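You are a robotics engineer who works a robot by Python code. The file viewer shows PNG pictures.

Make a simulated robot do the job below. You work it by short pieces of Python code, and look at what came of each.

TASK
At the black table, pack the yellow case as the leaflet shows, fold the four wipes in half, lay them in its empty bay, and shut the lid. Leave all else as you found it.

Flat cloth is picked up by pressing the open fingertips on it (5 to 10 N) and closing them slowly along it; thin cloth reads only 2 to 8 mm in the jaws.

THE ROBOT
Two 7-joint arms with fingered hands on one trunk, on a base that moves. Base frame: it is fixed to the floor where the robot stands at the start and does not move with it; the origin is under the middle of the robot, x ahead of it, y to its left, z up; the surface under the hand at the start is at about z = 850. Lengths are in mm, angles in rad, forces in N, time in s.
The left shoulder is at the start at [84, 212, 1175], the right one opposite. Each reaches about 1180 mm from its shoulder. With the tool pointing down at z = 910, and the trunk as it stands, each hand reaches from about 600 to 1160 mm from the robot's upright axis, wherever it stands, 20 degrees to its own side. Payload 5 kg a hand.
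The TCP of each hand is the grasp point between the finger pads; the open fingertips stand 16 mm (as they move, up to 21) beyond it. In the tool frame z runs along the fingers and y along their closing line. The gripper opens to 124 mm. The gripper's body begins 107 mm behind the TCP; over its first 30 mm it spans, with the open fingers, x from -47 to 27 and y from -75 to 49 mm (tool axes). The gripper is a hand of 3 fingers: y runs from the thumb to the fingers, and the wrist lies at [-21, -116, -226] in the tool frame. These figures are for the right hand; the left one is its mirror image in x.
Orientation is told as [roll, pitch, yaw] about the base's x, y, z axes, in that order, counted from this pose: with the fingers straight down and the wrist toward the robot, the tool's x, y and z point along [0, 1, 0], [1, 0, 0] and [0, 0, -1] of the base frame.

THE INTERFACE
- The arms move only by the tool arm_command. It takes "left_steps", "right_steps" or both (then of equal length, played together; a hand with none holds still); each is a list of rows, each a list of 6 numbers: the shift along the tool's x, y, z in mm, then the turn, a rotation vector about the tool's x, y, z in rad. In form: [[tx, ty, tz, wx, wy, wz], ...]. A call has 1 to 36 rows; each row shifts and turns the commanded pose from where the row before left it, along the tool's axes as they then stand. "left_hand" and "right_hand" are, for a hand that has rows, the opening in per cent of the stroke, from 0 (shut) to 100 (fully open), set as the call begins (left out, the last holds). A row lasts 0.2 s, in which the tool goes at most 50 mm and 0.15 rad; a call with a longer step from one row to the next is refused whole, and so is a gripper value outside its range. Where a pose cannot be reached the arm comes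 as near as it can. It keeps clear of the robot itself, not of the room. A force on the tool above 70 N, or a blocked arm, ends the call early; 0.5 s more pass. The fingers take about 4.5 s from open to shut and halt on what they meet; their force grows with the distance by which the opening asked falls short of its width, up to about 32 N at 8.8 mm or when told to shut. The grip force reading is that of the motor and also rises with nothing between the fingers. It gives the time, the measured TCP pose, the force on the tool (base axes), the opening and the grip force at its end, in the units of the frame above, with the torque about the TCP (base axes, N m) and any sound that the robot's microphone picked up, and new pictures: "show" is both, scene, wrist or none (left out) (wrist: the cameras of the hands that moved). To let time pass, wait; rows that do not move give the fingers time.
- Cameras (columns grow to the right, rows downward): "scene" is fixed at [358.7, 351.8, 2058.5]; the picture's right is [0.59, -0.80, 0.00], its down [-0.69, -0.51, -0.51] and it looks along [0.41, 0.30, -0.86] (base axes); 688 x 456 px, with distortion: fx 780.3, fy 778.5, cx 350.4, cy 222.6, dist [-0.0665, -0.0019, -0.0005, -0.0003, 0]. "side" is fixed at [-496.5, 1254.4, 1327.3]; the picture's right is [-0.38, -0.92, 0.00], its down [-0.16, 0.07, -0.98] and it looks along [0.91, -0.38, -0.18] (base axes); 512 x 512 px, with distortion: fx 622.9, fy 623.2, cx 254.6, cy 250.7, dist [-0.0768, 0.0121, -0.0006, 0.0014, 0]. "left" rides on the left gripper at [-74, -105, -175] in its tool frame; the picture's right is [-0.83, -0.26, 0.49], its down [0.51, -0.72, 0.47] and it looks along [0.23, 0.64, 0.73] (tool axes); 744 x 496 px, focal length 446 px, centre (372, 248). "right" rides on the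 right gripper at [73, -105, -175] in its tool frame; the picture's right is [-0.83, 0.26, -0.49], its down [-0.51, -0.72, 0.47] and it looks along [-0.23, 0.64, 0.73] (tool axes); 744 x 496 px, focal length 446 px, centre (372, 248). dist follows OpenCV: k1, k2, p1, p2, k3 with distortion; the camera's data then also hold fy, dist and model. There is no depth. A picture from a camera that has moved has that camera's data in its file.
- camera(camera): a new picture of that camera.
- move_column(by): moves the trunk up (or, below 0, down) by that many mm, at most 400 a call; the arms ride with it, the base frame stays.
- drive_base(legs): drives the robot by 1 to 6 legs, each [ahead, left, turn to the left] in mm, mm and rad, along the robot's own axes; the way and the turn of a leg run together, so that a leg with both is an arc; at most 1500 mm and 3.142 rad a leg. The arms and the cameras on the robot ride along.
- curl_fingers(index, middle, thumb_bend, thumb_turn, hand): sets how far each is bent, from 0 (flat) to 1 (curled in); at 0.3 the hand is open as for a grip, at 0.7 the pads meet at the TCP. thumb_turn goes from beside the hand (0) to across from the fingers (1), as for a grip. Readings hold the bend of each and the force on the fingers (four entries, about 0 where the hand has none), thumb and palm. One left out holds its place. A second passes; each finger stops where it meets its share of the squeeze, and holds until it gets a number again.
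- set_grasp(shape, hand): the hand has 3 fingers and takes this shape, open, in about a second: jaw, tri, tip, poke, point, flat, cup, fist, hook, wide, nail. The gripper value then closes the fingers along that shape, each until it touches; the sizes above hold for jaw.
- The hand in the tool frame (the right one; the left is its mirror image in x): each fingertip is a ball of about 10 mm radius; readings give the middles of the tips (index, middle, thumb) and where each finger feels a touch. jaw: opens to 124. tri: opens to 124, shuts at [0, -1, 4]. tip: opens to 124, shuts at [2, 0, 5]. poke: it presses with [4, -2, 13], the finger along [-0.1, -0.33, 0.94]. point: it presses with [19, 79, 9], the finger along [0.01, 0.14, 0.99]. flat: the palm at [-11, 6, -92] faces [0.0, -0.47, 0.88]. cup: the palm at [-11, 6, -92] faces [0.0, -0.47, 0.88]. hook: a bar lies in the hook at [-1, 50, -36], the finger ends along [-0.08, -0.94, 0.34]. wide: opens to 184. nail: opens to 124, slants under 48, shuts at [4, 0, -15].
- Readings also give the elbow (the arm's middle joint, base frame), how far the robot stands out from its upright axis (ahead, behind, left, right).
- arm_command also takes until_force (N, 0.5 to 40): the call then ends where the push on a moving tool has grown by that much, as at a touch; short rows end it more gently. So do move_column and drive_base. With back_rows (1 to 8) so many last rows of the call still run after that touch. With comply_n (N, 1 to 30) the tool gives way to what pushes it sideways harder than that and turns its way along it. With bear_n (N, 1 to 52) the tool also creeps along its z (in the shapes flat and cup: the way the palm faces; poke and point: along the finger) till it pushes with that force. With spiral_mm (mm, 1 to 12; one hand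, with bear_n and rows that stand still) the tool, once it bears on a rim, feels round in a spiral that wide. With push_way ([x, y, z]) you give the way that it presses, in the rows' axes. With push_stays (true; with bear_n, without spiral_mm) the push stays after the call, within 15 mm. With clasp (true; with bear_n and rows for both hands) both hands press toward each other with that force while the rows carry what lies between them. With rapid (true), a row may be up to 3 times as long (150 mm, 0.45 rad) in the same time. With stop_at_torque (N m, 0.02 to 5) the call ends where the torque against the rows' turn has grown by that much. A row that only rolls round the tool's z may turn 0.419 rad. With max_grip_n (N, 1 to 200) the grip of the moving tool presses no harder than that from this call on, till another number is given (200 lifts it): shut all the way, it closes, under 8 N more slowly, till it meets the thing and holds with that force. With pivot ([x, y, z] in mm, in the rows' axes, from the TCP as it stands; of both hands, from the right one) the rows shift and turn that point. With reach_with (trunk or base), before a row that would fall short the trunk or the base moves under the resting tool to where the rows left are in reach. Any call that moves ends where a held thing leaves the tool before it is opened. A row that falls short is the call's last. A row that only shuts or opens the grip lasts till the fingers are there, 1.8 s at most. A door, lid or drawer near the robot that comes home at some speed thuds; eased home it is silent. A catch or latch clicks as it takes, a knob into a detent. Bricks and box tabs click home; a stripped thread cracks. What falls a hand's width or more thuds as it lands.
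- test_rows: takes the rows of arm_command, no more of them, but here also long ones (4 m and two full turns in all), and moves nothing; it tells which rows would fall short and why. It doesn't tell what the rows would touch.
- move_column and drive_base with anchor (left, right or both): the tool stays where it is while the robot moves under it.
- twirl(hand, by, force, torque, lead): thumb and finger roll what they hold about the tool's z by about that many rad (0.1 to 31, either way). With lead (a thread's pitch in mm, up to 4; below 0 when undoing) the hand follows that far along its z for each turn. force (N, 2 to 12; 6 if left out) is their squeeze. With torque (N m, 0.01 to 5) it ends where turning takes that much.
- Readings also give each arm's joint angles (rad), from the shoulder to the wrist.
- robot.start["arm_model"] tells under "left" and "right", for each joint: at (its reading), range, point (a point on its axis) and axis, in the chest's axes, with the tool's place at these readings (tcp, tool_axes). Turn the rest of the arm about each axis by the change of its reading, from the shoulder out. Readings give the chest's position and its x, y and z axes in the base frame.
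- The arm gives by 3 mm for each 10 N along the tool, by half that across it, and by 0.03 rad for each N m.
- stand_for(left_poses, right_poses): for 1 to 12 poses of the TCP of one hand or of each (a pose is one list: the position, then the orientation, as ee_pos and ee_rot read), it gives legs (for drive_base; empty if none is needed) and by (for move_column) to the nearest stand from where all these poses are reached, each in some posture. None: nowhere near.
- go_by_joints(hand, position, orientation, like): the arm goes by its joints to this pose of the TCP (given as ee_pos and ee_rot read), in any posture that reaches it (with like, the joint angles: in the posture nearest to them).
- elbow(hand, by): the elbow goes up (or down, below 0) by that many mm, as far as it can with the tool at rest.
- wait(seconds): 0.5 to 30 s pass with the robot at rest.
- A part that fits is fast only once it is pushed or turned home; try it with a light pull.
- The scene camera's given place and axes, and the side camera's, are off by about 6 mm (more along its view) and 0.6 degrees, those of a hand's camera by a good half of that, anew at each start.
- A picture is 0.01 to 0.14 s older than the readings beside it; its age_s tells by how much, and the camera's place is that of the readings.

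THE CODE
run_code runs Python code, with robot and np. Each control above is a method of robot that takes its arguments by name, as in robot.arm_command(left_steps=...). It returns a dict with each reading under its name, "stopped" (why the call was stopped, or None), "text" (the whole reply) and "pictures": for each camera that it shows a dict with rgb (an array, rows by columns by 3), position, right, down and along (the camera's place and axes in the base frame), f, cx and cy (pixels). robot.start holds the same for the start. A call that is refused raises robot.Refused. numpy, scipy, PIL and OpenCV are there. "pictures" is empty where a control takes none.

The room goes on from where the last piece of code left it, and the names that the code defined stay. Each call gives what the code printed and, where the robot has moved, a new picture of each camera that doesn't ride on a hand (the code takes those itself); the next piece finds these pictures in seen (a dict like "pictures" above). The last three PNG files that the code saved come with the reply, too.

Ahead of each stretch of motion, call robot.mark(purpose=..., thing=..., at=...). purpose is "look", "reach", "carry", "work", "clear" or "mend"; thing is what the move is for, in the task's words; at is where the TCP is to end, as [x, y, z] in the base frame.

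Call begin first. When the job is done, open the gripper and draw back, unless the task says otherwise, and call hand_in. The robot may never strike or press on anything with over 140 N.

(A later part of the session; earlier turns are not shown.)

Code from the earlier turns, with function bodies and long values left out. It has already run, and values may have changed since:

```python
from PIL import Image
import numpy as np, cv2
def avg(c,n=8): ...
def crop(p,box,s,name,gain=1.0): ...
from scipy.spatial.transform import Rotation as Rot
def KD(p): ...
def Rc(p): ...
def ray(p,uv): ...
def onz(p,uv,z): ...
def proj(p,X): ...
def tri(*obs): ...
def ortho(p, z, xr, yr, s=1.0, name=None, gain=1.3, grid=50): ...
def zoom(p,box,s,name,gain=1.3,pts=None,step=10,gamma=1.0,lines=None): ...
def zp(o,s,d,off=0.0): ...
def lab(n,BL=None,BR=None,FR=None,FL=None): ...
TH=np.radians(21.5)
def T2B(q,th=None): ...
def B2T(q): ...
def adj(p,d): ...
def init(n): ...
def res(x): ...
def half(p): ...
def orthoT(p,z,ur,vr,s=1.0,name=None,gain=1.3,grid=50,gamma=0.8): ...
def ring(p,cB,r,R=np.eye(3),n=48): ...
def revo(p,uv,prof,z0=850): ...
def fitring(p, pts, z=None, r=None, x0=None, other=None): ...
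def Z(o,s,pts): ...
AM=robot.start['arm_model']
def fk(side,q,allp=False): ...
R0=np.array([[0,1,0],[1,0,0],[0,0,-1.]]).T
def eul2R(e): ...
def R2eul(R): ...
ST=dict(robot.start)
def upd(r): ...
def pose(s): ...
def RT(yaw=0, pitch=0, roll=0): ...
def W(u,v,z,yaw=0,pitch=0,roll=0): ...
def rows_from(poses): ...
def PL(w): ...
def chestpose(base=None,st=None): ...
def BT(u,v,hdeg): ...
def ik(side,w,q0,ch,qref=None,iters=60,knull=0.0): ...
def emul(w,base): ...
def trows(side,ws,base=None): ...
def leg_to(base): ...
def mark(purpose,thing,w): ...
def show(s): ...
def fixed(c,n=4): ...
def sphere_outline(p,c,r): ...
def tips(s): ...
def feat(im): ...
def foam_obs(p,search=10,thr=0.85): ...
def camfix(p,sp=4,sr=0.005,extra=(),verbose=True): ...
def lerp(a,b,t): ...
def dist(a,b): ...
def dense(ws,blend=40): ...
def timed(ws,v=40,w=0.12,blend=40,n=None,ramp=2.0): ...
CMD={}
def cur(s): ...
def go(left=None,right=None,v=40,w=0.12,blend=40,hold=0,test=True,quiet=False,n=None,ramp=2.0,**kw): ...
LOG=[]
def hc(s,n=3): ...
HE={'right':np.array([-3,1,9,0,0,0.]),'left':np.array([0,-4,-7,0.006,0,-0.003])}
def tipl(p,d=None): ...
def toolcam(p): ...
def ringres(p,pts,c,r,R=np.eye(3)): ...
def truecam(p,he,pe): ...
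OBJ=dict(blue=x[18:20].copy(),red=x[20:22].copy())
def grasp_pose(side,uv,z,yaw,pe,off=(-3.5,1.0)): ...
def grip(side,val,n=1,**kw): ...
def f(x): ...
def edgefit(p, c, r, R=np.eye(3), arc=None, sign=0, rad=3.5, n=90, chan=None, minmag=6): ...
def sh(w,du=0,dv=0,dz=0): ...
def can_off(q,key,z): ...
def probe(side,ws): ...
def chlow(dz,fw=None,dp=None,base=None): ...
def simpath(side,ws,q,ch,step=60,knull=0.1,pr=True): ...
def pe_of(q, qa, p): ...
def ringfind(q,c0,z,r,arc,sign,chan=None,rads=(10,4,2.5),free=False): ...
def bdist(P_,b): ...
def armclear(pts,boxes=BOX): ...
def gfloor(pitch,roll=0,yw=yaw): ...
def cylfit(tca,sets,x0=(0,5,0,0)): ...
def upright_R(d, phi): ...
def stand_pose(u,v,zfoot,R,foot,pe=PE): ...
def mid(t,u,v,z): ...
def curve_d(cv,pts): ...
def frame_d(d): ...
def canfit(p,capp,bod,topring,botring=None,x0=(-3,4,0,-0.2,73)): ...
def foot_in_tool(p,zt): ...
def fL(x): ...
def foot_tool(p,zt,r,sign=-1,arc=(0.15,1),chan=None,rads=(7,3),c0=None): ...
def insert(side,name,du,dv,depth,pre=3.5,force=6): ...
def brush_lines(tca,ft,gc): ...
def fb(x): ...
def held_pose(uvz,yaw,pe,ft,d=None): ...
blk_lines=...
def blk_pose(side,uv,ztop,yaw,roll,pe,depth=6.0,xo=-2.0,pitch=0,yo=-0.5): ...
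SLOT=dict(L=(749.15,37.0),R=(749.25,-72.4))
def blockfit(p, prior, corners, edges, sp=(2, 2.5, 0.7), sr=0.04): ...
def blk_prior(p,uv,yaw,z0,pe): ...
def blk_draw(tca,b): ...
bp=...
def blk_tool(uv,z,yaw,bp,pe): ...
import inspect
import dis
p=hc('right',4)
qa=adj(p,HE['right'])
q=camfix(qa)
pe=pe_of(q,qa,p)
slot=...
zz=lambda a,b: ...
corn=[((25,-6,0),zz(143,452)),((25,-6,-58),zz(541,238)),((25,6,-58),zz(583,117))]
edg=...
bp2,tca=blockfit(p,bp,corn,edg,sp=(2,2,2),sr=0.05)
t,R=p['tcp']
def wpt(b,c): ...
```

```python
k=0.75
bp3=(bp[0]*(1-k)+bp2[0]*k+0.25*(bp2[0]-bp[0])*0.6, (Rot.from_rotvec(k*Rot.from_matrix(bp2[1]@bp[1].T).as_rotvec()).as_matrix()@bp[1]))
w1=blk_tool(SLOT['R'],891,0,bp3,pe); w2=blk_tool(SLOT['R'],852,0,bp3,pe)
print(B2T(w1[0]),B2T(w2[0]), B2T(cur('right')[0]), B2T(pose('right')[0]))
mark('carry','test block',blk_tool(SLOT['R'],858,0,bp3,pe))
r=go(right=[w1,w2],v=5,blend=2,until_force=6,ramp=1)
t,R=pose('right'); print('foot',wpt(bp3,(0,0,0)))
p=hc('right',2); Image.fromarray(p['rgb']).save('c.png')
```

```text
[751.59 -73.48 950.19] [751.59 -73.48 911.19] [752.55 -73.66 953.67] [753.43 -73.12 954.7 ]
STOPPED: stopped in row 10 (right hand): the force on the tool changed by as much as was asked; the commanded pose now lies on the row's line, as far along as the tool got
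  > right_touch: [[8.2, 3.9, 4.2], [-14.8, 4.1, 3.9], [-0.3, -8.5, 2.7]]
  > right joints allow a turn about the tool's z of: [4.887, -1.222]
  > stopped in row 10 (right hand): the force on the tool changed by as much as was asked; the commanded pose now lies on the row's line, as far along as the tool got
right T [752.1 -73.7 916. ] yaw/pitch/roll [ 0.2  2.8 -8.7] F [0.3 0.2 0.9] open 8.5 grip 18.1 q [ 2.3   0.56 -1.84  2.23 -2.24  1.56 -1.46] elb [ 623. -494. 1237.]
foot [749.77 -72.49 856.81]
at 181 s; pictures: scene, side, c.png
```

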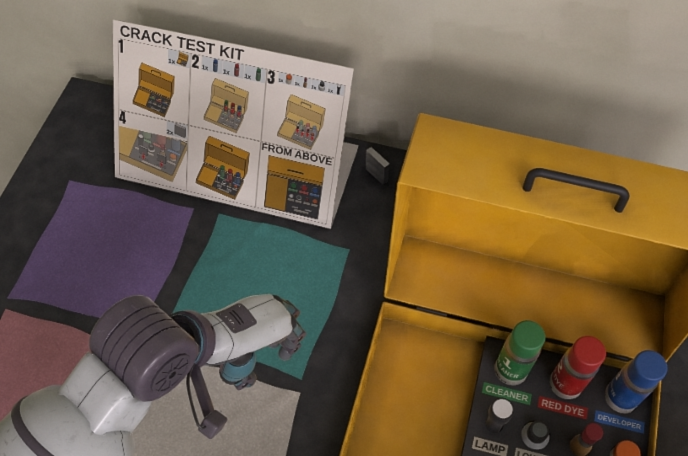

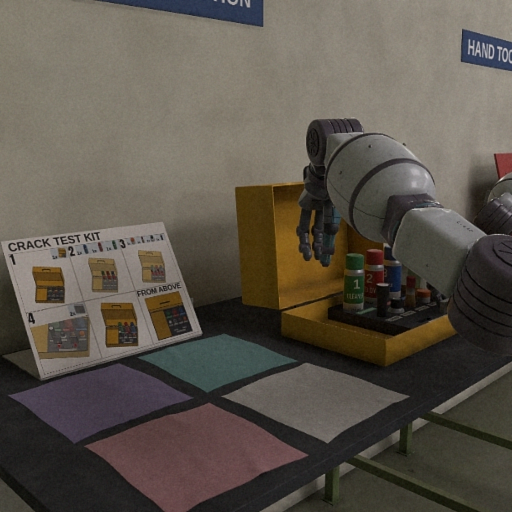

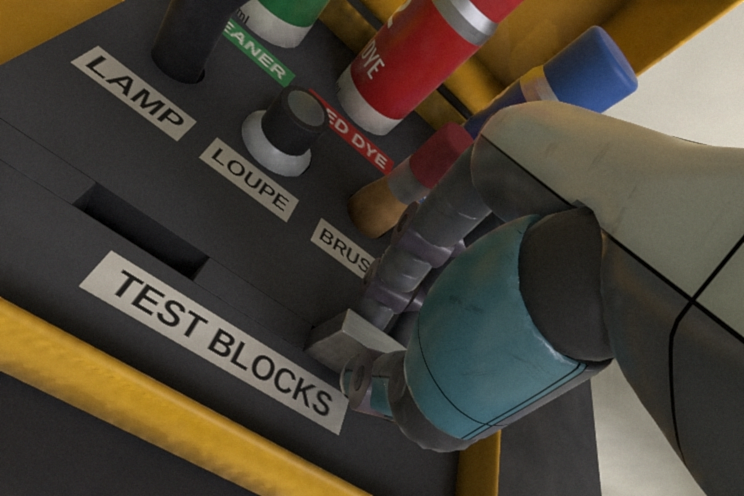

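```python
for k,v in list(ST.items()):
    if k.startswith('stopped in') or k.startswith('left hand out'): ST.pop(k); continue
    if k not in('arm_model','pictures') and len(str(v))<400: print(k,v)
print(ST.keys())
seenop={}
for pp in LOG:
    tp=pp['tips']; seenop[(pp['side'],round((tp[:2,1].mean()-tp[2,1]-20)/4)*4)]=tp
for k in sorted(seenop): print(k,seenop[k].tolist())
```

```text
stopped None
time_s 181.1
left_ee_pos [580.0, 656.9, 1092.0]
left_ee_rot [0.007, -0.005, -0.152]
left_ft_force [-0.2, -0.1, 0.1]
left_wrist_torque [0.02, -0.02, 0.01]
left_opening 36.6
left_gripper_force 0.1
left_shape jaw
left_bend [0.58, 0.58, 0.58, 1.0]
left_finger forces [0.1, 0.0, 0.0, 0.0, 0.1, 0.0]
left_fingertips [[-8.8, 27.8, 5.3], [14.6, 28.0, 3.5], [0.1, -30.0, 3.5]]
left_joint angles [1.614, 1.379, -0.67, 1.876, 1.641, -1.328, -0.073]
left_elbow [61.0, 689.9, 1140.9]
right_ee_pos [726.8, 207.1, 916.0]
right_ee_rot [-0.152, -0.049, 0.386]
right_ft_force [0.2, 0.3, 0.9]
right_wrist_torque [-0.02, 0.02, -0.01]
right_opening 8.5
right_gripper_force 18.1
right_shape jaw
right_bend [0.7, 0.69, 0.66, 1.0]
right_finger forces [10.5, 5.6, 0.1, 0.0, 15.7, 0.0]
right_fingertips [[7.6, 10.7, 4.8], [-14.6, 11.6, 4.4], [-0.2, -15.5, 2.8]]
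right_joint angles [2.304, 0.565, -1.843, 2.229, -2.239, 1.555, -1.463]
right_elbow [760.9, -231.1, 1237.0]
trunk travel left (down, up) [-365.0, 198.0]
robot x, y, heading [131.3, -13.9, 0.382]
stands out [740.0, 280.0, 760.0, 520.0]
chest position [193.9, 13.4, 1182.2]
chest axes [[0.7886, 0.3179, -0.5263], [-0.3739, 0.9275, 0.0], [0.4881, 0.1967, 0.8503]]
right joints allow a turn about the tool's z of [4.887, -1.222]
left_mean force [0.21, -0.06, -0.01]
right_mean force [0.15, 0.0, -1.08]
right_touch [[8.2, 3.9, 4.2], [-14.8, 4.1, 3.9], [-0.3, -8.5, 2.7]]
heard thud
left joints allow a turn about the tool's z of [2.793, -2.967]
left_touch [[-6.6, 14.0, 4.7], [11.8, 11.0, 5.0], [-0.6, -17.8, 3.2]]
dict_keys(['stopped', 'text', 'time_s', 'left_ee_pos', 'left_ee_rot', 'left_ft_force', 'left_wrist_torque', 'left_opening', 'left_gripper_force', 'left_shape', 'left_bend', 'left_finger forces', 'left_fingertips', 'left_joint angles', 'left_elbow', 'right_ee_pos', 'right_ee_rot', 'right_ft_force', 'right_wrist_torque', 'right_opening', 'right_gripper_force', 'right_shape', 'right_bend', 'right_finger forces', 'right_fingertips', 'right_joint angles', 'right_elbow', 'trunk travel left (down, up)', 'robot x, y, heading', 'stands out', 'chest position', 'chest axes', 'pictures', 'arm_model', "right joints allow a turn about the tool's z of", 'left_mean force', 'right_mean force', 'right_touch', 'heard', "left joints allow a turn about the tool's z of", 'left_touch'])
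('left', 24) [[-9.1, 21.2, 5.0], [16.0, 16.5, 5.1], [-0.2, -26.1, 4.0]]
('left', 28) [[-8.8, 20.9, 4.7], [15.8, 20.8, 4.3], [1.0, -26.1, 3.3]]
('left', 56) [[-8.4, 37.3, 4.9], [16.5, 36.9, 4.1], [0.2, -37.9, 3.3]]
('left', 72) [[-8.1, 44.5, 4.9], [15.0, 44.8, 4.5], [0.1, -45.5, 4.4]]
('right', 4) [[7.6, 10.7, 4.8], [-14.6, 11.6, 4.4], [0.2, -14.7, 3.0]]
('right', 8) [[7.6, 10.7, 4.8], [-14.6, 11.6, 4.4], [-0.2, -15.5, 2.8]]
('right', 20) [[8.6, 17.5, 5.3], [-16.4, 18.1, 5.1], [0.0, -23.9, 4.4]]
('right', 24) [[7.8, 18.2, 5.3], [-15.3, 18.5, 4.8], [0.0, -23.9, 4.4]]
('right', 32) [[9.5, 24.6, 4.2], [-15.6, 25.3, 5.4], [-0.9, -26.3, 4.3]]
('right', 36) [[9.1, 25.5, 5.0], [-14.8, 28.5, 3.9], [0.0, -30.6, 2.6]]
('right', 44) [[7.4, 28.7, 4.7], [-16.2, 28.9, 4.6], [-0.1, -33.9, 2.9]]
('right', 48) [[9.1, 32.8, 4.9], [-15.0, 32.8, 5.0], [0.0, -34.0, 1.9]]
('right', 52) [[7.9, 36.8, 4.9], [-15.3, 36.3, 6.1], [0.0, -37.3, 4.6]]
('right', 72) [[8.6, 46.0, 4.6], [-16.3, 46.7, 5.0], [-0.1, -47.4, 3.2]]
('right', 84) [[9.2, 51.8, 5.2], [-14.9, 52.0, 4.4], [-0.4, -53.1, 2.7]]
('right', 92) [[9.3, 55.7, 5.3], [-16.1, 55.7, 5.4], [-0.2, -56.7, 3.2]]
('right', 96) [[8.1, 58.1, 5.4], [-16.0, 57.3, 5.0], [-0.9, -59.7, 4.8]]
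('right', 100) [[8.6, 58.5, 4.8], [-16.4, 59.4, 4.6], [-0.4, -62.0, 3.8]]
at 181 s; pictures: none, as the robot has not moved
```

```python
rng=np.random.default_rng(0)
def sols(side,w,ch,n=40):
    rg=np.array(AM[side]['range']); out=[]
    for i in range(n):
        q0=rg[:,0]+(rg[:,1]-rg[:,0])*(0.15+0.7*rng.random(7))
        qq,e,er,pts=ik(side,w,q0,ch,iters=80,knull=0.15)
        if e<1.5 and er<0.01:
            m=np.minimum(qq-rg[:,0],rg[:,1]-qq).min()
            if not any(np.abs(qq-o[1]).max()<0.5 for o in out): out.append((m,qq,pts))
    return sorted(out,key=lambda o:-o[0])
base=BT(190,490,0); ch=chestpose(base)
for nm,side,w in [('teal R','right',W(900,508,866,90)),('teal L','left',W(1050,508,866,-90)),('white R','right',W(617,510,866,90)),('pink R','right',W(617,800,866,90)),('purple L','left',W(1050,798,866,-90)),('bay R','right',W(750,170,880,90)),('bay L','left',W(900,170,880,-90))]:
    print(nm)
    for m,qq,pts in sols(side,w,ch,25)[:4]: print('   ',round(m,2),qq.round(2),'elb',pts[3].round(),'wr',pts[5].round())
```

```text
teal R
    0.81 [ 1.78  0.61 -1.27  1.7   1.65 -1.15 -0.59] elb [ 666.   33. 1044.] wr [ 921.  392. 1091.]
    0.59 [ 2.29  0.59 -1.97  1.7  -1.01  0.72  2.38] elb [ 688.   41. 1227.] wr [ 921.  392. 1092.]
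    0.49 [ 1.44  0.43 -0.77  1.7   1.35 -1.52 -0.62] elb [638. 103. 911.] wr [ 921.  392. 1091.]
    0.45 [ 1.65  0.57 -1.09  1.7  -1.59  1.27  2.55] elb [657.  50. 996.] wr [ 921.  392. 1092.]
teal L
    0.73 [ 1.83  0.43 -1.21  1.18  1.75 -1.28 -0.94] elb [ 708.  875. 1055.] wr [1071.  624. 1091.]
    0.7 [ 1.8   0.42 -1.15  1.18 -1.45  1.31  2.21] elb [ 706.  870. 1042.] wr [1071.  624. 1091.]
white R
    0.08 [-0.62  2.47  0.91  2.43  1.32 -0.44  0.23] elb [ 646.    5. 1303.] wr [ 638.  394. 1091.]
    0.08 [ 1.62  0.8  -1.26  2.43  1.3  -1.14 -0.02] elb [ 594.  -39. 1007.] wr [ 638.  394. 1091.]
pink R
    0.49 [ 1.81  0.13 -1.49  2.03  1.11 -1.13  0.32] elb [ 731.  256. 1024.] wr [ 638.  684. 1091.]
    0.45 [ 2.35  0.05 -1.93  2.03 -1.91  0.58 -2.52] elb [ 746.  291. 1266.] wr [ 638.  684. 1092.]
    0.04 [ 2.8  -0.22 -2.27  2.03 -2.82  0.1  -1.26] elb [ 651.  411. 1440.] wr [ 638.  684. 1091.]
    0.0 [ 1.14 -0.13 -0.96  2.03 -2.41  1.75  3.  ] elb [554. 370. 791.] wr [ 638.  684. 1092.]
purple L
    0.67 [ 1.99  0.77 -1.5   1.07 -1.01  1.33  1.77] elb [ 640. 1011. 1124.] wr [1071.  914. 1091.]
    0.58 [ 1.86  0.75 -1.23  1.07  1.95 -1.43 -1.32] elb [ 638. 1005. 1084.] wr [1071.  914. 1091.]
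    0.21 [ 2.28 -0.19  2.09  1.07  1.63  1.7   0.75] elb [ 748.  644. 1228.] wr [1071.  914. 1091.]
    0.18 [-0.97  2.39  1.28  1.07  2.38 -1.23 -1.46] elb [ 647. 1007. 1178.] wr [1071.  914. 1091.]
bay R
    0.49 [ 1.83  1.38 -1.39  2.03 -1.11  1.14  2.07] elb [ 399. -182. 1142.] wr [ 771.   54. 1106.]
    0.49 [ 1.26  1.3  -0.72  2.03 -1.22  1.28  2.14] elb [ 393. -175. 1075.] wr [ 771.   54. 1106.]
    0.49 [-0.42  1.84  0.73  2.03  2.22 -0.95 -1.21] elb [ 414. -175. 1233.] wr [ 771.   54. 1105.]
    0.49 [ 1.13  1.25 -0.56  2.03  1.88 -1.35 -0.98] elb [ 392. -168. 1048.] wr [ 771.   54. 1105.]
bay L
    0.44 [ 1.88  0.04 -1.37  1.31  1.52 -1.08 -0.38] elb [ 742.  689. 1064.] wr [ 921.  286. 1105.]
    0.35 [ 2.4  -0.05 -2.13  1.31 -0.67  0.56  2.44] elb [ 738.  648. 1283.] wr [ 921.  286. 1105.]
    0.27 [ 1.73 -0.01 -1.14  1.31 -1.83  1.25  2.73] elb [ 722.  667. 1001.] wr [ 921.  286. 1105.]
at 181 s; pictures: none, as the robot has not moved
```

```python
c0=cur('right')
up=W(745,-110,1085,0,0,0)
mark('clear','test block',up)
grip('right',22)
r=go(right=[sh(c0,0,0,60),up],v=45,blend=40)
p=hc('right',2); Image.fromarray(p['rgb']).save('c.png')
ch=chestpose()
for wv in [W(700,-320,1110,60),W(720,-330,1110,75)]:
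    qq,e,er,pts=ik('right',wv,[1.8,0.9,-1.3,2.1,1.6,-1.2,-0.3],ch,knull=0.1); print(qq.round(2),e,er,pts[3].round(),pts[5].round())
q0=np.array(ST['right_joint angles'])
for t in np.linspace(0,1,9):
    pt,Rt,pts,_=fk('right',q0+(qq-q0)*t,True); print(round(t,2),B2T(ch[1]@pt+ch[0]).round(),B2T(pts[3]@ch[1].T+ch[0]).round(),B2T(pts[5]@ch[1].T+ch[0]).round())
```

```text
right T [752.2 -73.7 915.6] yaw/pitch/roll [ 0.2  2.7 -8.7] F [ 0.1  0.3 -0.1] open 28.9 grip 0.1 q [ 2.3   0.56 -1.84  2.23 -2.24  1.56 -1.46] elb [ 623. -494. 1237.]
  tips [[8.2, 23.1, 4.7], [-15.5, 22.6, 4.8], [0.0, -24.6, 3.2]] ff [0.0, 0.0, 0.0, 0.1, 0.1, 0.0] {'left_mean force': [0.03, -0.07, 0.02], 'right_mean force': [0.07, 0.26, 0.55], "right joints allow a turn about the tool's z of": [4.887, -1.222]}
  > right joints allow a turn about the tool's z of: [5.061, -1.047]
right T [ 744.  -109.4 1085.7] yaw/pitch/roll [ 0.2  0.4 -0.4] F [-0.1  0.3  0. ] open 28.9 grip 0.2 q [ 2.48  0.75 -1.61  2.24 -1.89  1.52 -1.64] elb [ 558. -567. 1299.]
[ 1.95  1.28 -0.97  2.13  1.87 -1.32 -0.17] 3.9690803682108085e-06 2.032044260507896e-08 [ 372. -719. 1162.] [ 661. -431. 1336.]
[ 1.94  1.22 -0.98  1.99  2.   -1.41 -0.48] 8.54655472112931e-06 4.2459723776604684e-08 [ 400. -708. 1157.] [ 711. -447. 1336.]
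0.0 [ 744. -109. 1086.] [ 558. -567. 1300.] [ 627. -130. 1311.]
0.12 [ 657.  -19. 1107.] [ 548. -589. 1273.] [ 646. -159. 1319.]
0.25 [ 623.   37. 1224.] [ 534. -610. 1249.] [ 664. -193. 1325.]
0.38 [ 681.   22. 1362.] [ 518. -629. 1226.] [ 680. -230. 1329.]
0.5 [ 802.  -62. 1429.] [ 498. -648. 1206.] [ 694. -270. 1332.]
0.62 [ 910. -174. 1385.] [ 476. -665. 1189.] [ 704. -313. 1333.]
0.75 [ 936. -263. 1265.] [ 453. -681. 1175.] [ 710. -357. 1334.]
0.88 [ 861. -308. 1150.] [ 427. -695. 1164.] [ 712. -402. 1334.]
1.0 [ 720. -330. 1110.] [ 400. -708. 1157.] [ 711. -447. 1336.]
at 184 s; pictures: scene, side, c.png
```

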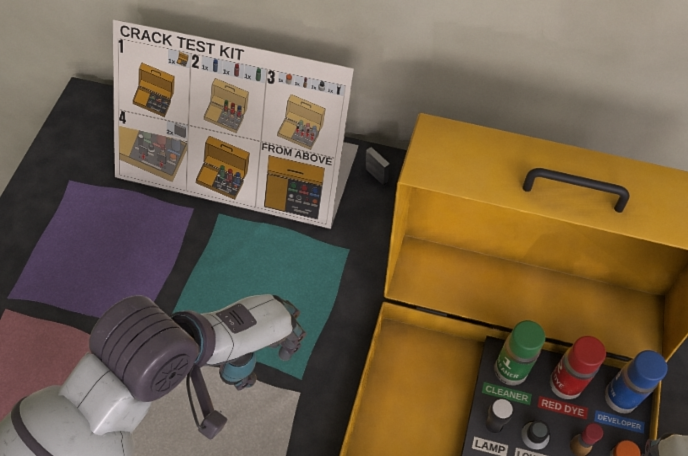

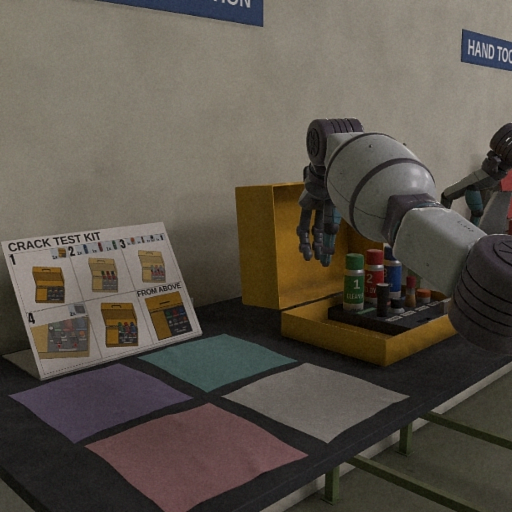

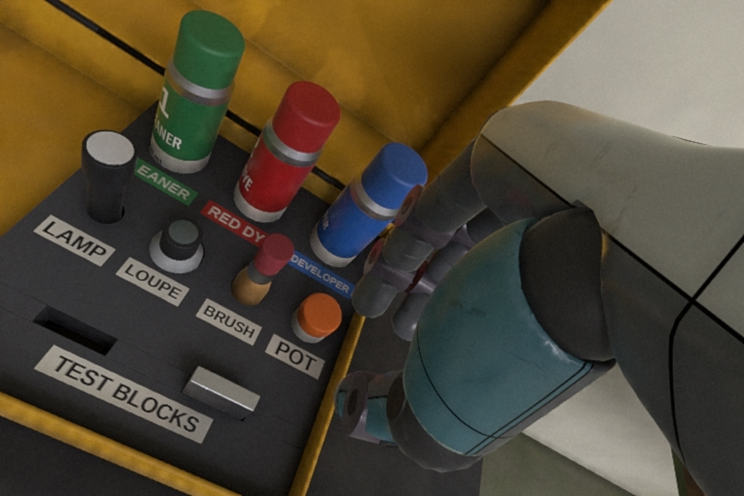

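```python
def eerot(R):
    # [roll,pitch,yaw] as ee_rot reads
    return Rot.from_matrix(R@R0.T).as_euler('xyz').tolist()
print(np.round(eerot(pose('right')[1]),3),ST['right_ee_rot'],np.round(eerot(pose('left')[1]),3),ST['left_ee_rot'])
wv=W(700,-330,1130,70)
qq,e,er,pts=ik('right',wv,[1.9,1.1,-1.2,2.1,1.8,-1.3,-0.3],ch,knull=0.0); print(qq.round(2),e,er,pts[3].round())
mark('clear','test block',wv)
try:
    r=upd(robot.go_by_joints(hand='right',position=[float(a) for a in wv[0]],orientation=eerot(wv[1]),like=[float(a) for a in qq])); CMD.pop('right',None); print(r['stopped'],r['time_s']); show('right')
except robot.Refused as e: print('refused',e)
```

```text
[-0.01 -0.01  0.38] [-0.007, -0.007, 0.379] [ 0.01 -0.01 -0.15] [0.007, -0.005, -0.152]
[ 2.03  1.27 -1.03  2.05  2.   -1.38 -0.37] 1.3660939208435492e-06 5.081742259626552e-09 [ 380. -717. 1174.]
None 190.8
right T [ 700.2 -330.1 1130. ] yaw/pitch/roll [70.1  0.1  0. ] F [ 0.3 -0.   0.1] open 28.9 grip 0.0 q [ 1.99  1.26 -0.98  2.05  2.   -1.39 -0.37] elb [ 383. -715. 1167.]
at 191 s; pictures: scene, side
```

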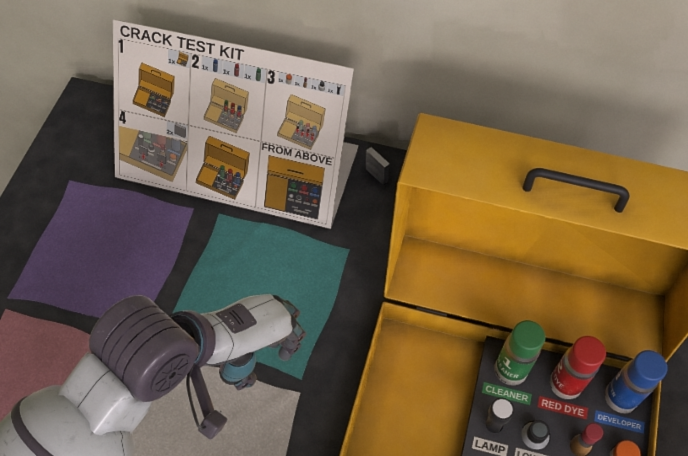

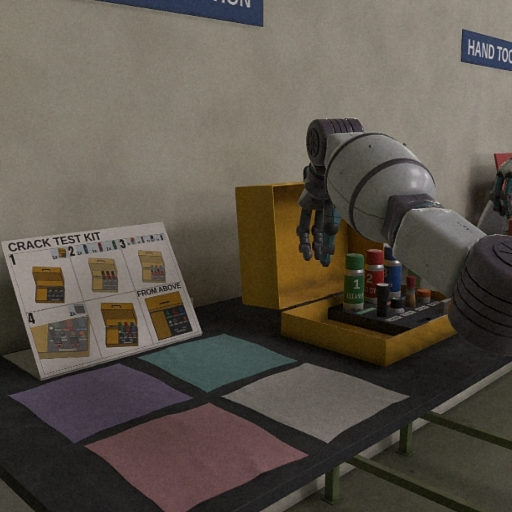

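```python
peL=np.array([0.3,6,2.3]); peR=np.array([0.5,4.5,-5.5])
B2=(1265.5,371.2); Y2=-33.6
g2=blk_pose('left',B2,908,Y2,14,peL,depth=5.5,pitch=2,yo=-2.5)
print(B2T(g2[0]))
POS=[('blk','left',g2),('slot','left',W(752,31,910,0,2,14)),('tealR','right',W(900,508,866,90)),('tealL','left',W(1050,508,866,-90)),('whiteR','right',W(620,510,866,90)),('whiteL','left',W(770,510,866,-90)),('pinkR','right',W(620,800,866,90)),('pinkL','left',W(770,800,866,-90)),('purpR','right',W(900,798,866,90)),('purpL','left',W(1050,798,866,-90)),('bayR','right',W(750,170,880,90)),('bayL','left',W(900,170,880,-90))]
qn=np.array([1.85,0.7,-1.25,1.7,1.6,-1.2,-0.3])
for b in [(150,330,-30),(180,400,-25),(180,470,-20),(200,450,-20),(200,500,-15),(190,520,-10),(190,490,0)]:
    ch=chestpose(BT(*b)); out=[]
    for nm,side,w in POS:
        rg=np.array(AM[side]['range'])
        qq,e,er,pts=ik(side,w,qn,ch,iters=80,knull=0.15)
        m=np.minimum(qq-rg[:,0],rg[:,1]-qq); out.append(f"{nm}:{'X%d'%e if e>1.5 or er>0.01 else '%.2f(j%d)'%(m.min(),m.argmin()+1)}")
    print(b,' '.join(out))
```

```text
[1266.2   362.18  899.8 ]
(150, 330, -30) blk:1.01(j6) slot:0.24(j6) tealR:X20 tealL:0.73(j6) whiteR:0.28(j2) whiteL:0.34(j4) pinkR:X234 pinkL:0.46(j2) purpR:X438 purpL:0.44(j6) bayR:0.70(j6) bayL:0.70(j4)
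(180, 400, -25) blk:0.96(j6) slot:0.27(j6) tealR:0.27(j2) tealL:0.75(j6) whiteR:0.43(j4) whiteL:0.25(j4) pinkR:X66 pinkL:0.55(j2) purpR:X246 purpL:0.56(j6) bayR:0.68(j4) bayL:0.74(j4)
(180, 470, -20) blk:0.90(j2) slot:0.27(j6) tealR:0.50(j2) tealL:0.74(j6) whiteR:0.32(j4) whiteL:0.27(j4) pinkR:0.14(j2) pinkL:0.46(j4) purpR:X42 purpL:0.57(j6) bayR:0.66(j6) bayL:0.88(j6)
(200, 450, -20) blk:0.93(j6) slot:0.27(j6) tealR:0.49(j2) tealL:0.76(j6) whiteR:0.29(j4) whiteL:0.22(j4) pinkR:0.10(j2) pinkL:0.45(j4) purpR:X53 purpL:0.59(j6) bayR:0.60(j4) bayL:0.82(j4)
(200, 500, -15) blk:0.74(j2) slot:0.14(j2) tealR:0.68(j2) tealL:0.75(j6) whiteR:0.20(j4) whiteL:0.27(j4) pinkR:0.28(j2) pinkL:0.40(j4) purpR:0.16(j2) purpL:0.59(j6) bayR:0.60(j4) bayL:0.76(j2)
(190, 520, -10) blk:0.52(j2) slot:0.01(j2) tealR:0.77(j6) tealL:0.73(j6) whiteR:0.16(j4) whiteL:0.35(j4) pinkR:0.41(j2) pinkL:0.43(j4) purpR:0.30(j2) purpL:0.57(j6) bayR:0.60(j4) bayL:0.60(j2)
(190, 490, 0) blk:0.18(j2) slot:X87 tealR:0.80(j6) tealL:0.68(j6) whiteR:0.09(j4) whiteL:0.43(j4) pinkR:0.49(j4) pinkL:0.53(j4) purpR:0.47(j2) purpL:0.51(j6) bayR:0.49(j4) bayL:0.43(j2)
at 191 s; pictures: none, as the robot has not moved
```

```python
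def handsph(side,op=30):
    h=op/2+10; S=[]
    for x in (8,-16):
        S+=[((x,h,4),10),((x,h+12,-8),12),((x,h+26,-28),12),((x,h*0.7+42,-52),13),((x,52,-78),14),((x,36,-105),15)]
    S+=[((0,-h,3),10),((0,-h-10,-6),13),((0,-h-18,-30),17),((0,-h*0.6-36,-58),21),((0,-50,-90),24)]
    for y in (-50,-15,22): S+=[((-22,y,-122),26),((2,y,-122),26)]
    S+=[((-15,-55,-160),42),((-18,-85,-190),48),((-21,-116,-226),62),((73,-105,-175),24),((45,-110,-195),14)]
    C=np.array([s[0] for s in S],float); r=np.array([s[1] for s in S],float)
    if side=='left': C[:,0]*=-1
    return C,r
def rectdist(P,o,a,b):
    o=np.array(o,float);a=np.array(a,float);b=np.array(b,float)
    s=np.clip((P-o)@a/(a@a),0,1); t=np.clip((P-o)@b/(b@b),0,1)
    return np.linalg.norm(P-(o+s[:,None]*a+t[:,None]*b),axis=1)
RECT={'leaflet':((1129,421,852),(149,0,264),(0,422,0)),'lidL':((992,289.5,914),(28,0,298),(131,0,-11)),'lidR':((992,-156,914),(28,0,298),(131,0,-11)),'lidtop':((1020,-158,1212),(130,0,-10),(0,449,0)),'lidback':((1123,-158,904),(27,0,298),(0,449,0)),'wall':((1340,-500,850),(0,1600,0),(0,0,900)),
      'wallL':((690,289,850),(297,0,0),(0,0,61)),'wallF':((692,-157,850),(0,448,0),(0,0,61)),'wallB':((985,-157,850),(0,448,0),(0,0,61)),'foam':((694,-153,888),(290,0,0),(0,270,0))}
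CYL={'green':(938.6,69.6,27,1025),'lamp':(844,71,18,966),'red':(938.6,-18.3,27,1025)}
def hclear(side,w,op=30,pe=None,skip=()):
    C,r=handsph(side,op); P=B2T(C@w[1].T+w[0])+({'left':peL,'right':peR}[side] if pe is None else pe); out=[]
    for k,v_ in RECT.items():
        if k in skip: continue
        d=rectdist(P,*v_)-r-2; out.append((round(float(d.min())),k,int(d.argmin())))
    for k,(u,v_,rr,zt) in CYL.items():
        d=np.hypot(np.maximum(0,np.hypot(P[:,0]-u,P[:,1]-v_)-rr),np.maximum(0,P[:,2]-zt))-r; out.append((round(float(d.min())),k,int(d.argmin())))
    return sorted(out)[:3]
for roll in (6,10,14,18):
    g2=blk_pose('left',B2,908,Y2,roll,peL,depth=5.5,pitch=2,yo=-2.5); print(roll,hclear('left',g2),hclear('left',sh(g2,0,0,50)))
print(OBJ)
base=BT(195,490,-16)
g2=blk_pose('left',B2,908,Y2,13,peL,depth=5.5,pitch=2,yo=-2.5)
print(trows('left',[W(1130,420,1080,-38,0,8),sh(g2,-10,0,100),g2,sh(g2,0,0,100),W(1000,430,1080,-30,0,10),W(780,250,1020,-15,0,12),W(752,31,960,0,2,13),W(752,31,910,0,2,13)],base))
```

```text
6 [(-13, 'leaflet', 17), (5, 'wall', 9), (39, 'lidL', 26)] [(1, 'leaflet', 17), (5, 'wall', 9), (39, 'lidL', 26)]
10 [(-5, 'leaflet', 17), (7, 'wall', 9), (30, 'lidL', 26)] [(7, 'wall', 9), (8, 'leaflet', 17), (30, 'lidL', 26)]
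14 [(2, 'leaflet', 17), (9, 'wall', 9), (21, 'lidL', 26)] [(9, 'wall', 9), (12, 'leaflet', 15), (21, 'lidL', 26)]
18 [(10, 'leaflet', 17), (11, 'wall', 9), (12, 'lidL', 26)] [(11, 'wall', 9), (12, 'lidL', 26), (15, 'leaflet', 15)]
{'blue': array([1047.19, -304.71]), 'red': array([ 988.99, -266.79]), 'green': array([ 662. , -269.1]), 'pot': array([594.48, 181.46]), 'lamp': array([623.86,   0.44]), 'brush': array([ 817.07, -229.06]), 'loupe': array([ 907.3, -212.2]), 'b1': array([ 642. , -122.8])}
left hand would fall short: row 7, 8 (row 7: the arm would meet the other arm; short by 137.0 mm and 0.157 rad; the last pose is in reach with the trunk moved by 100.0 mm; with reach_with the robot looks for a place from which the rows are in reach)
at 191 s; pictures: scene, side
```

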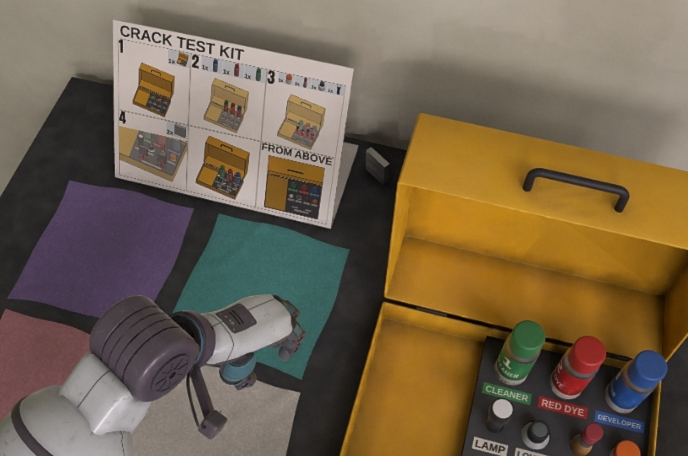

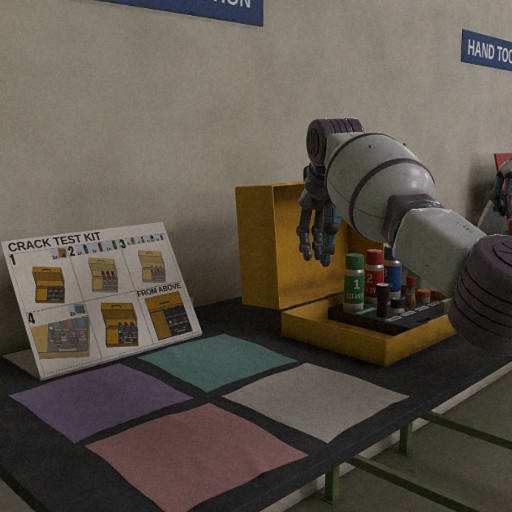

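```python
def handsph(side,op=30):
    h=op/2+10; S=[]
    for x in (8,-16):
        S+=[((x,h,4),10),((x,h+12,-8),12),((x,h+24,-28),12),((x,h*0.7+38,-52),13),((x,46,-78),14),((x,32,-105),15)]
    S+=[((0,-h,3),10),((0,-h-10,-6),13),((0,-h-16,-30),17),((0,-h*0.6-32,-58),21),((0,-42,-90),24)]
    a=np.array([-11,6,-92.]); b=np.array([-21,-116,-226.])
    for t,r in ((0.1,32),(0.25,35),(0.4,35),(0.55,37),(0.7,42),(0.85,50),(1,62)): S.append((tuple(a+(b-a)*t),r))
    S+=[((73,-105,-175),24),((45,-110,-195),14)]
    C=np.array([s[0] for s in S],float); r=np.array([s[1] for s in S],float)
    if side=='left': C[:,0]*=-1
    return C,r
sc=fixed('scene'); sd=fixed('side')
C,rr=handsph('left',36); w=pose('left'); P=C@w[1].T+w[0]+T2B(peL)
zoom(sc,(140,270,330,450),5,'a.png',gain=1.5,gamma=0.8,lines=[sphere_outline(sc,c,r_) for c,r_ in zip(P,rr)])
zoom(sd,(270,100,400,280),5,'b.png',gain=1.8,gamma=0.8,lines=[sphere_outline(sd,c,r_) for c,r_ in zip(P,rr)])
ln=[proj(sc,T2B(np.array([o,np.add(o,a),np.add(o,a)+b,np.add(o,b),o],float))) for k,(o,a,b) in RECT.items() if k in('leaflet','lidL','lidtop')]
ln+=[proj(sc,T2B(np.array([[1336,200,850],[1336,700,850]],float)))]+blk_lines(sc,B2,Y2)
zoom(sc,(290,50,470,250),5,'c.png',gain=1.6,gamma=0.7,lines=ln)
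```

```text
at 191 s; pictures: a.png, b.png, c.png
```

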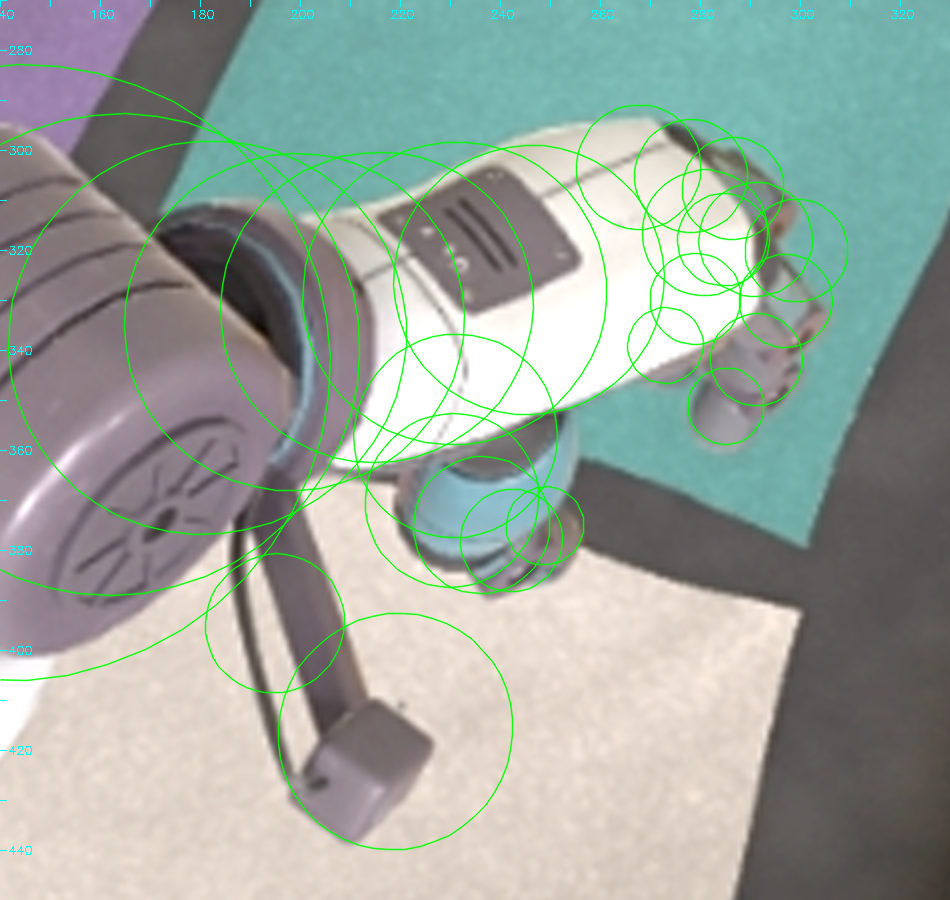

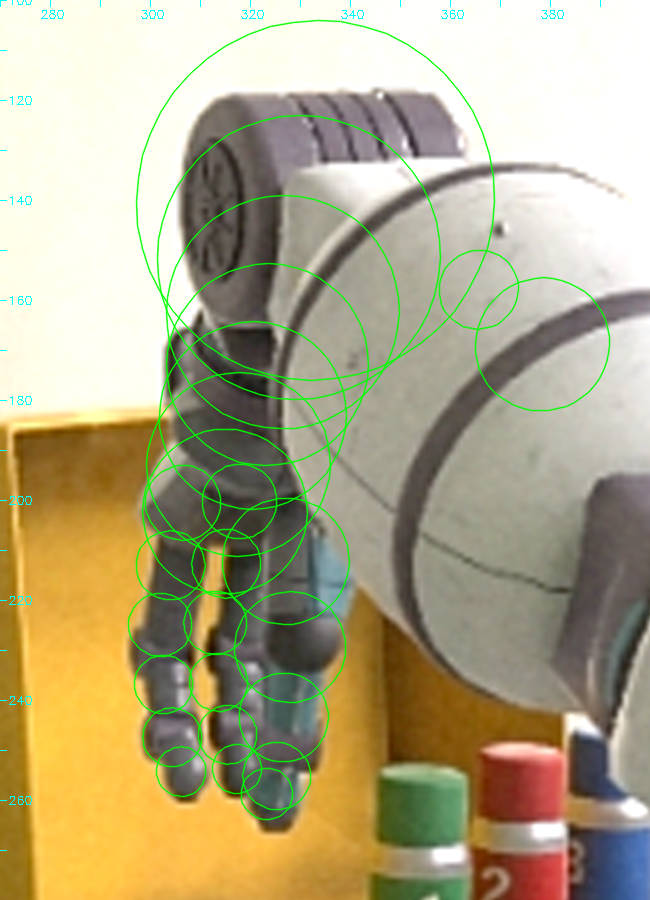

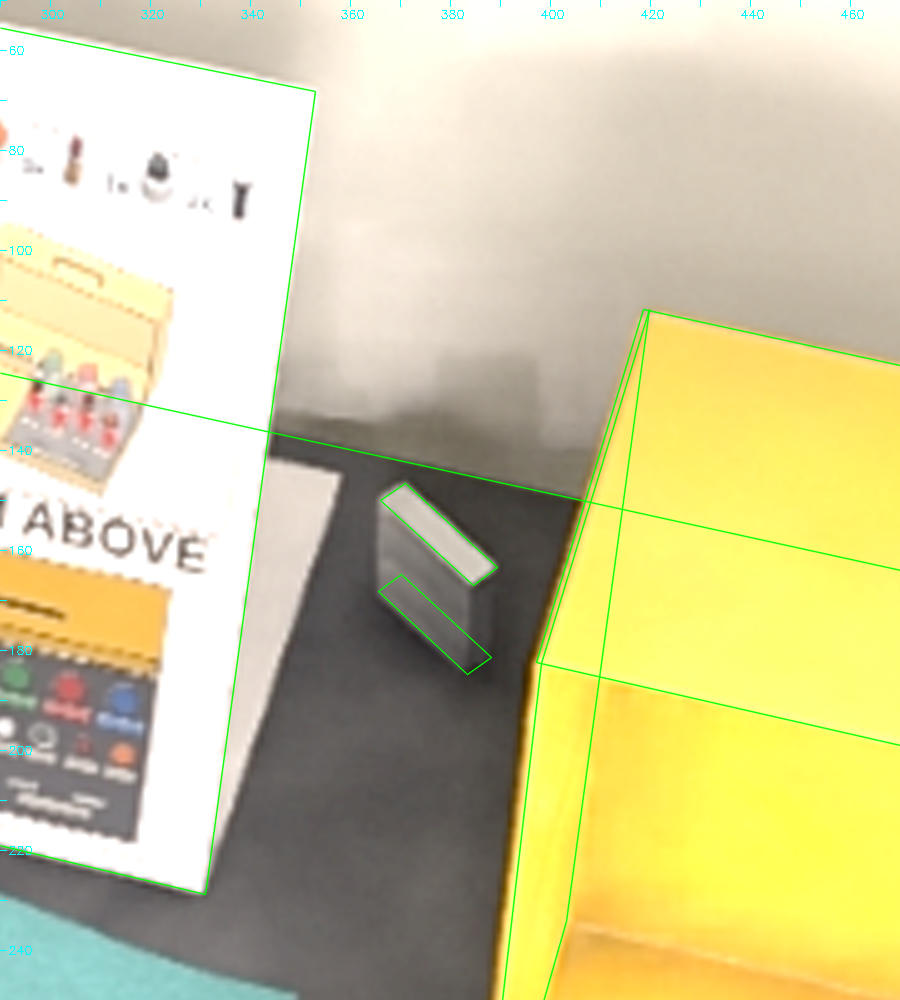

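```python
_hs=handsph
def handsph(side,op=30):
    C,r=_hs('right',op); C=C.copy(); r=r.copy()
    C[-2]=np.array([73,-105,-175])-9*np.array([-0.23,0.64,0.73]); r[-2]=18; r[-1]=10; r[-3]=56; r[-4]=44; r[-5]=38
    if side=='left': C[:,0]*=-1
    return C,r
for roll in (8,11,14,17):
    g2=blk_pose('left',B2,908,Y2,roll,peL,depth=5.5,pitch=2,yo=-2.5); print(roll,hclear('left',g2),hclear('left',sh(g2,0,0,50)))
g2=blk_pose('left',B2,908,Y2,14,peL,depth=5.5,pitch=2,yo=-2.5)
def trows2(L,R_,base=None,n=30):
    Ls=[pose('left')]+[emul(w,base) if base is not None else w for w in L]; Rs=[pose('right')]+[emul(w,base) if base is not None else w for w in R_]
    return robot.test_rows(left_steps=rows_from(Ls),right_steps=rows_from(Rs))['text']
for b in [(195,490,-16),(195,470,-20)]:
    base=BT(*b)
    rw=W(620,-260,1130,50)
    L=[W(1130,420,1080,-38,0,8),sh(g2,-10,0,100),g2,sh(g2,0,0,100),W(1000,430,1080,-30,0,10),W(780,250,1020,-15,0,12),W(752,31,960,0,2,13),W(752,31,910,0,2,13),W(850,400,1050,-60)]
    R_=[rw]*len(L)
    L+=[W(1050,508,950,-90),W(1050,508,866,-90),W(1050,508,1040,-90),W(900,270,1020,-90),W(900,170,880,-90),W(900,170,1000,-90)]
    R_+=[W(800,400,1000,85),W(900,508,866,90),W(900,508,1040,90),W(750,270,1020,90),W(750,170,880,90),W(750,170,1000,90)]
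    for (u,v_) in [(620,510),(900,798),(620,800)]:
        L+=[W(u+150,v_,866,-90),W(u+150,v_,1040,-90),W(900,170,1000,-90)]; R_+=[W(u,v_,866,90),W(u,v_,1040,90),W(750,170,1000,90)]
    try: print(b,trows2(L,R_,base))
    except robot.Refused as e:
        print(e)
        print(b,trows2(L[:9],R_[:9],base))
```

```text
8 [(-4, 'leaflet', 19), (9, 'wall', 9), (41, 'lidL', 24)] [(6, 'leaflet', 18), (9, 'wall', 9), (41, 'lidL', 24)]
11 [(4, 'leaflet', 19), (11, 'wall', 9), (34, 'lidL', 24)] [(11, 'wall', 9), (12, 'leaflet', 18), (34, 'lidL', 24)]
14 [(11, 'leaflet', 19), (12, 'wall', 9), (27, 'lidL', 24)] [(12, 'wall', 9), (14, 'leaflet', 15), (27, 'lidL', 24)]
17 [(14, 'wall', 9), (17, 'leaflet', 19), (20, 'lidL', 24)] [(14, 'wall', 9), (16, 'leaflet', 15), (20, 'lidL', 24)]
row 19 goes too far
(195, 490, -16) every row is in reach
left fingertips at the last pose, as now bent (base frame): [[726.0, 300.0, 1045.0], [735.0, 321.0, 1046.0], [676.0, 329.0, 1046.0]]
right fingertips at the last pose, as now bent (base frame): [[918.0, -322.0, 1126.0], [942.0, -323.0, 1126.0], [925.0, -370.0, 1128.0]]
row 19 goes too far
(195, 470, -20) every row is in reach
left fingertips at the last pose, as now bent (base frame): [[690.0, 355.0, 1045.0], [697.0, 377.0, 1046.0], [637.0, 381.0, 1046.0]]
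right fingertips at the last pose, as now bent (base frame): [[925.0, -251.0, 1125.0], [949.0, -250.0, 1125.0], [935.0, -299.0, 1128.0]]
at 191 s; pictures: scene, side
```

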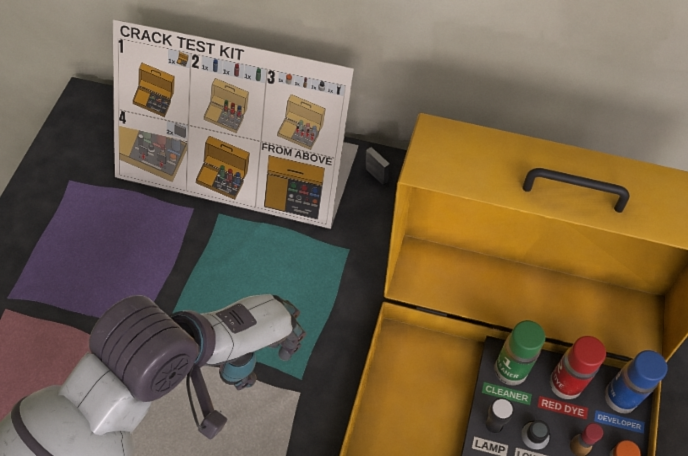

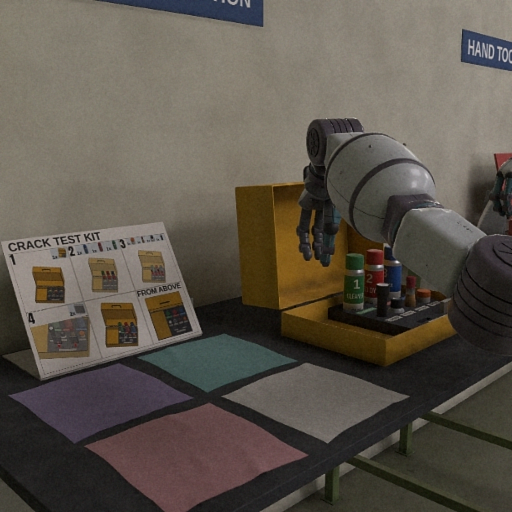

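```python
for b in [(195,500,-15),(195,480,-18)]:
    base=BT(*b); print(b)
    for nm,(u,v_) in [('teal',(900,508)),('white',(620,510)),('purple',(900,798)),('pink',(620,800))]:
        L=[W(900,600,1100,-70),W(u+150,v_,950,-90),W(u+150,v_,866,-90),W(u+150,v_,1040,-90),W(900,270,1020,-90),W(900,170,880,-90),W(900,170,1000,-90)]
        R_=[W(720,200,1100,80),W(u,v_,950,90),W(u,v_,866,90),W(u,v_,1040,90),W(750,270,1020,90),W(750,170,880,90),W(750,170,1000,90)]
        print('  ',nm,[l[:260] for l in trows2(L,R_,base).split('\n') if 'fingertips' not in l])
base=BT(195,500,-15); ch=chestpose(base)
x,y,h=ST['robot x, y, heading']
def ridden(side,base):
    x,y,h=ST['robot x, y, heading']; w=pose(side); Rr=Rot.from_euler('z',base[2]-h).as_matrix()
    return (Rr@(w[0]-[x,y,0])+[base[0],base[1],0],Rr@w[1])
w0=ridden('left',base); print(B2T(w0[0]),B2T(ridden('right',base)[0]))
_=simpath('left',[w0,W(1130,420,1080,-38,0,8),sh(g2,-10,0,100),g2,sh(g2,0,0,100),W(1000,430,1080,-30,0,10),W(780,250,1020,-15,0,12),W(752,31,960,0,2,13),W(752,31,910,0,2,13)],np.array(ST['left_joint angles']),ch,knull=0)
```

```text
(195, 500, -15)
   teal ['every row is in reach']
   white ['every row is in reach']
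   purple ['every row is in reach']
   pink ['every row is in reach']
(195, 480, -18)
   teal ['every row is in reach']
   white ['every row is in reach']
   purple ['every row is in reach']
   pink ['every row is in reach']
[ 956.76  767.01 1092.  ] [ 685.88   85.85 1130.  ]
[1130.  420. 1080.] [ 1.94  0.57 -0.95  1.44  1.   -1.47  0.24] err 0 0.0 elb [ 794.  802. 1112.] wr [1032.  483. 1306.]
[1256.  362. 1000.] [ 1.96  0.32 -1.05  0.95  0.82 -1.21  0.13] err 0 0.0 elb [ 809.  683. 1113.] wr [1135.  403. 1220.]
[1266.  362.  900.] [ 1.87  0.31 -1.07  0.89  0.78 -1.08  0.13] err 0 0.0 elb [ 801.  678. 1068.] wr [1145.  403. 1120.]
[1266.  362. 1000.] [ 1.97  0.3  -1.05  0.89  0.83 -1.19  0.1 ] err 0 0.0 elb [ 809.  674. 1118.] wr [1145.  403. 1220.]
[1000.  430. 1080.] [ 1.88  0.66 -0.95  1.85  0.92 -1.69  0.6 ] err 0 0.0 elb [ 778.  846. 1097.] wr [ 891.  472. 1306.]
[ 780.  250. 1020.] [ 2.07  0.29 -1.35  2.03  0.94 -2.01  1.45] err 1 0.0 elb [ 811.  661. 1151.] wr [ 661.  255. 1245.]
[752.  31. 960.] [ 2.09 -0.22 -1.52  1.43  0.9  -2.    1.67] err 0 0.0 elb [ 739.  430. 1157.] wr [ 628.    2. 1180.]
[752.  31. 910.] [ 2.04 -0.22 -1.57  1.42  0.86 -1.96  1.69] err 0 0.0 elb [ 738.  431. 1130.] wr [ 628.    2. 1130.]
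at 191 s; pictures: scene, side
```

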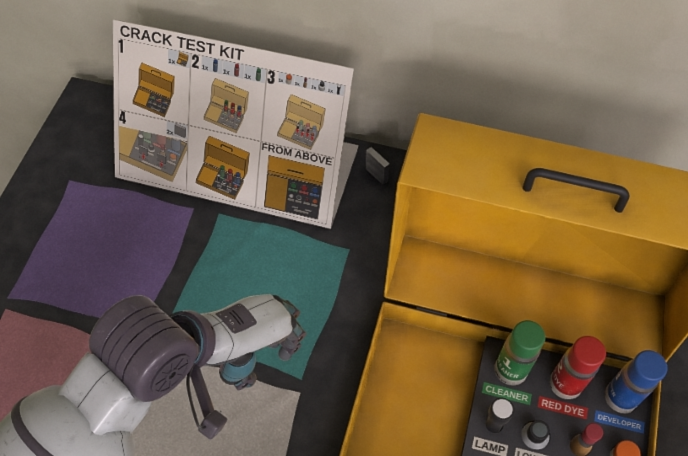

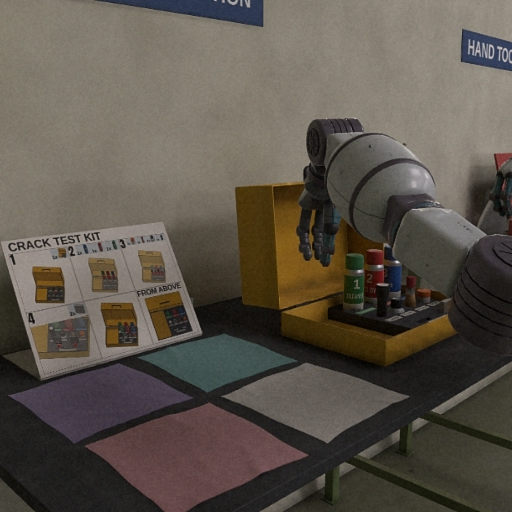

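```python
base=BT(190,480,-18)
mark('reach','test block',g2)
lg=leg_to(base); print(lg)
r=upd(robot.drive_base(legs=[lg])); CMD.clear(); print(r['stopped'],r['time_s'])
x,y,h=ST['robot x, y, heading']; print(B2T(np.array([x,y,0])),np.degrees(h-TH)); show('left'); show('right')
```

```text
[-10.809940811656627, 548.1907435399379, -0.32091347618019844]
None 196.2
[191.07 482.33   0.  ] -17.833070111162733
left T [ 964.5  703.7 1092.3] yaw/pitch/roll [-48.7   0.3   0.4] F [ 0.2 -0.1  0.3] open 36.6 grip 0.0 q [ 1.62  1.38 -0.67  1.88  1.64 -1.33 -0.07] elb [ 589. 1063. 1140.]
right T [ 656.7   38.5 1129.7] yaw/pitch/roll [51.6 -0.   0. ] F [-0.1  0.2  0. ] open 28.9 grip 0.1 q [ 1.99  1.26 -0.99  2.05  2.   -1.4  -0.37] elb [ 234. -225. 1167.]
at 196 s; pictures: scene, side
```

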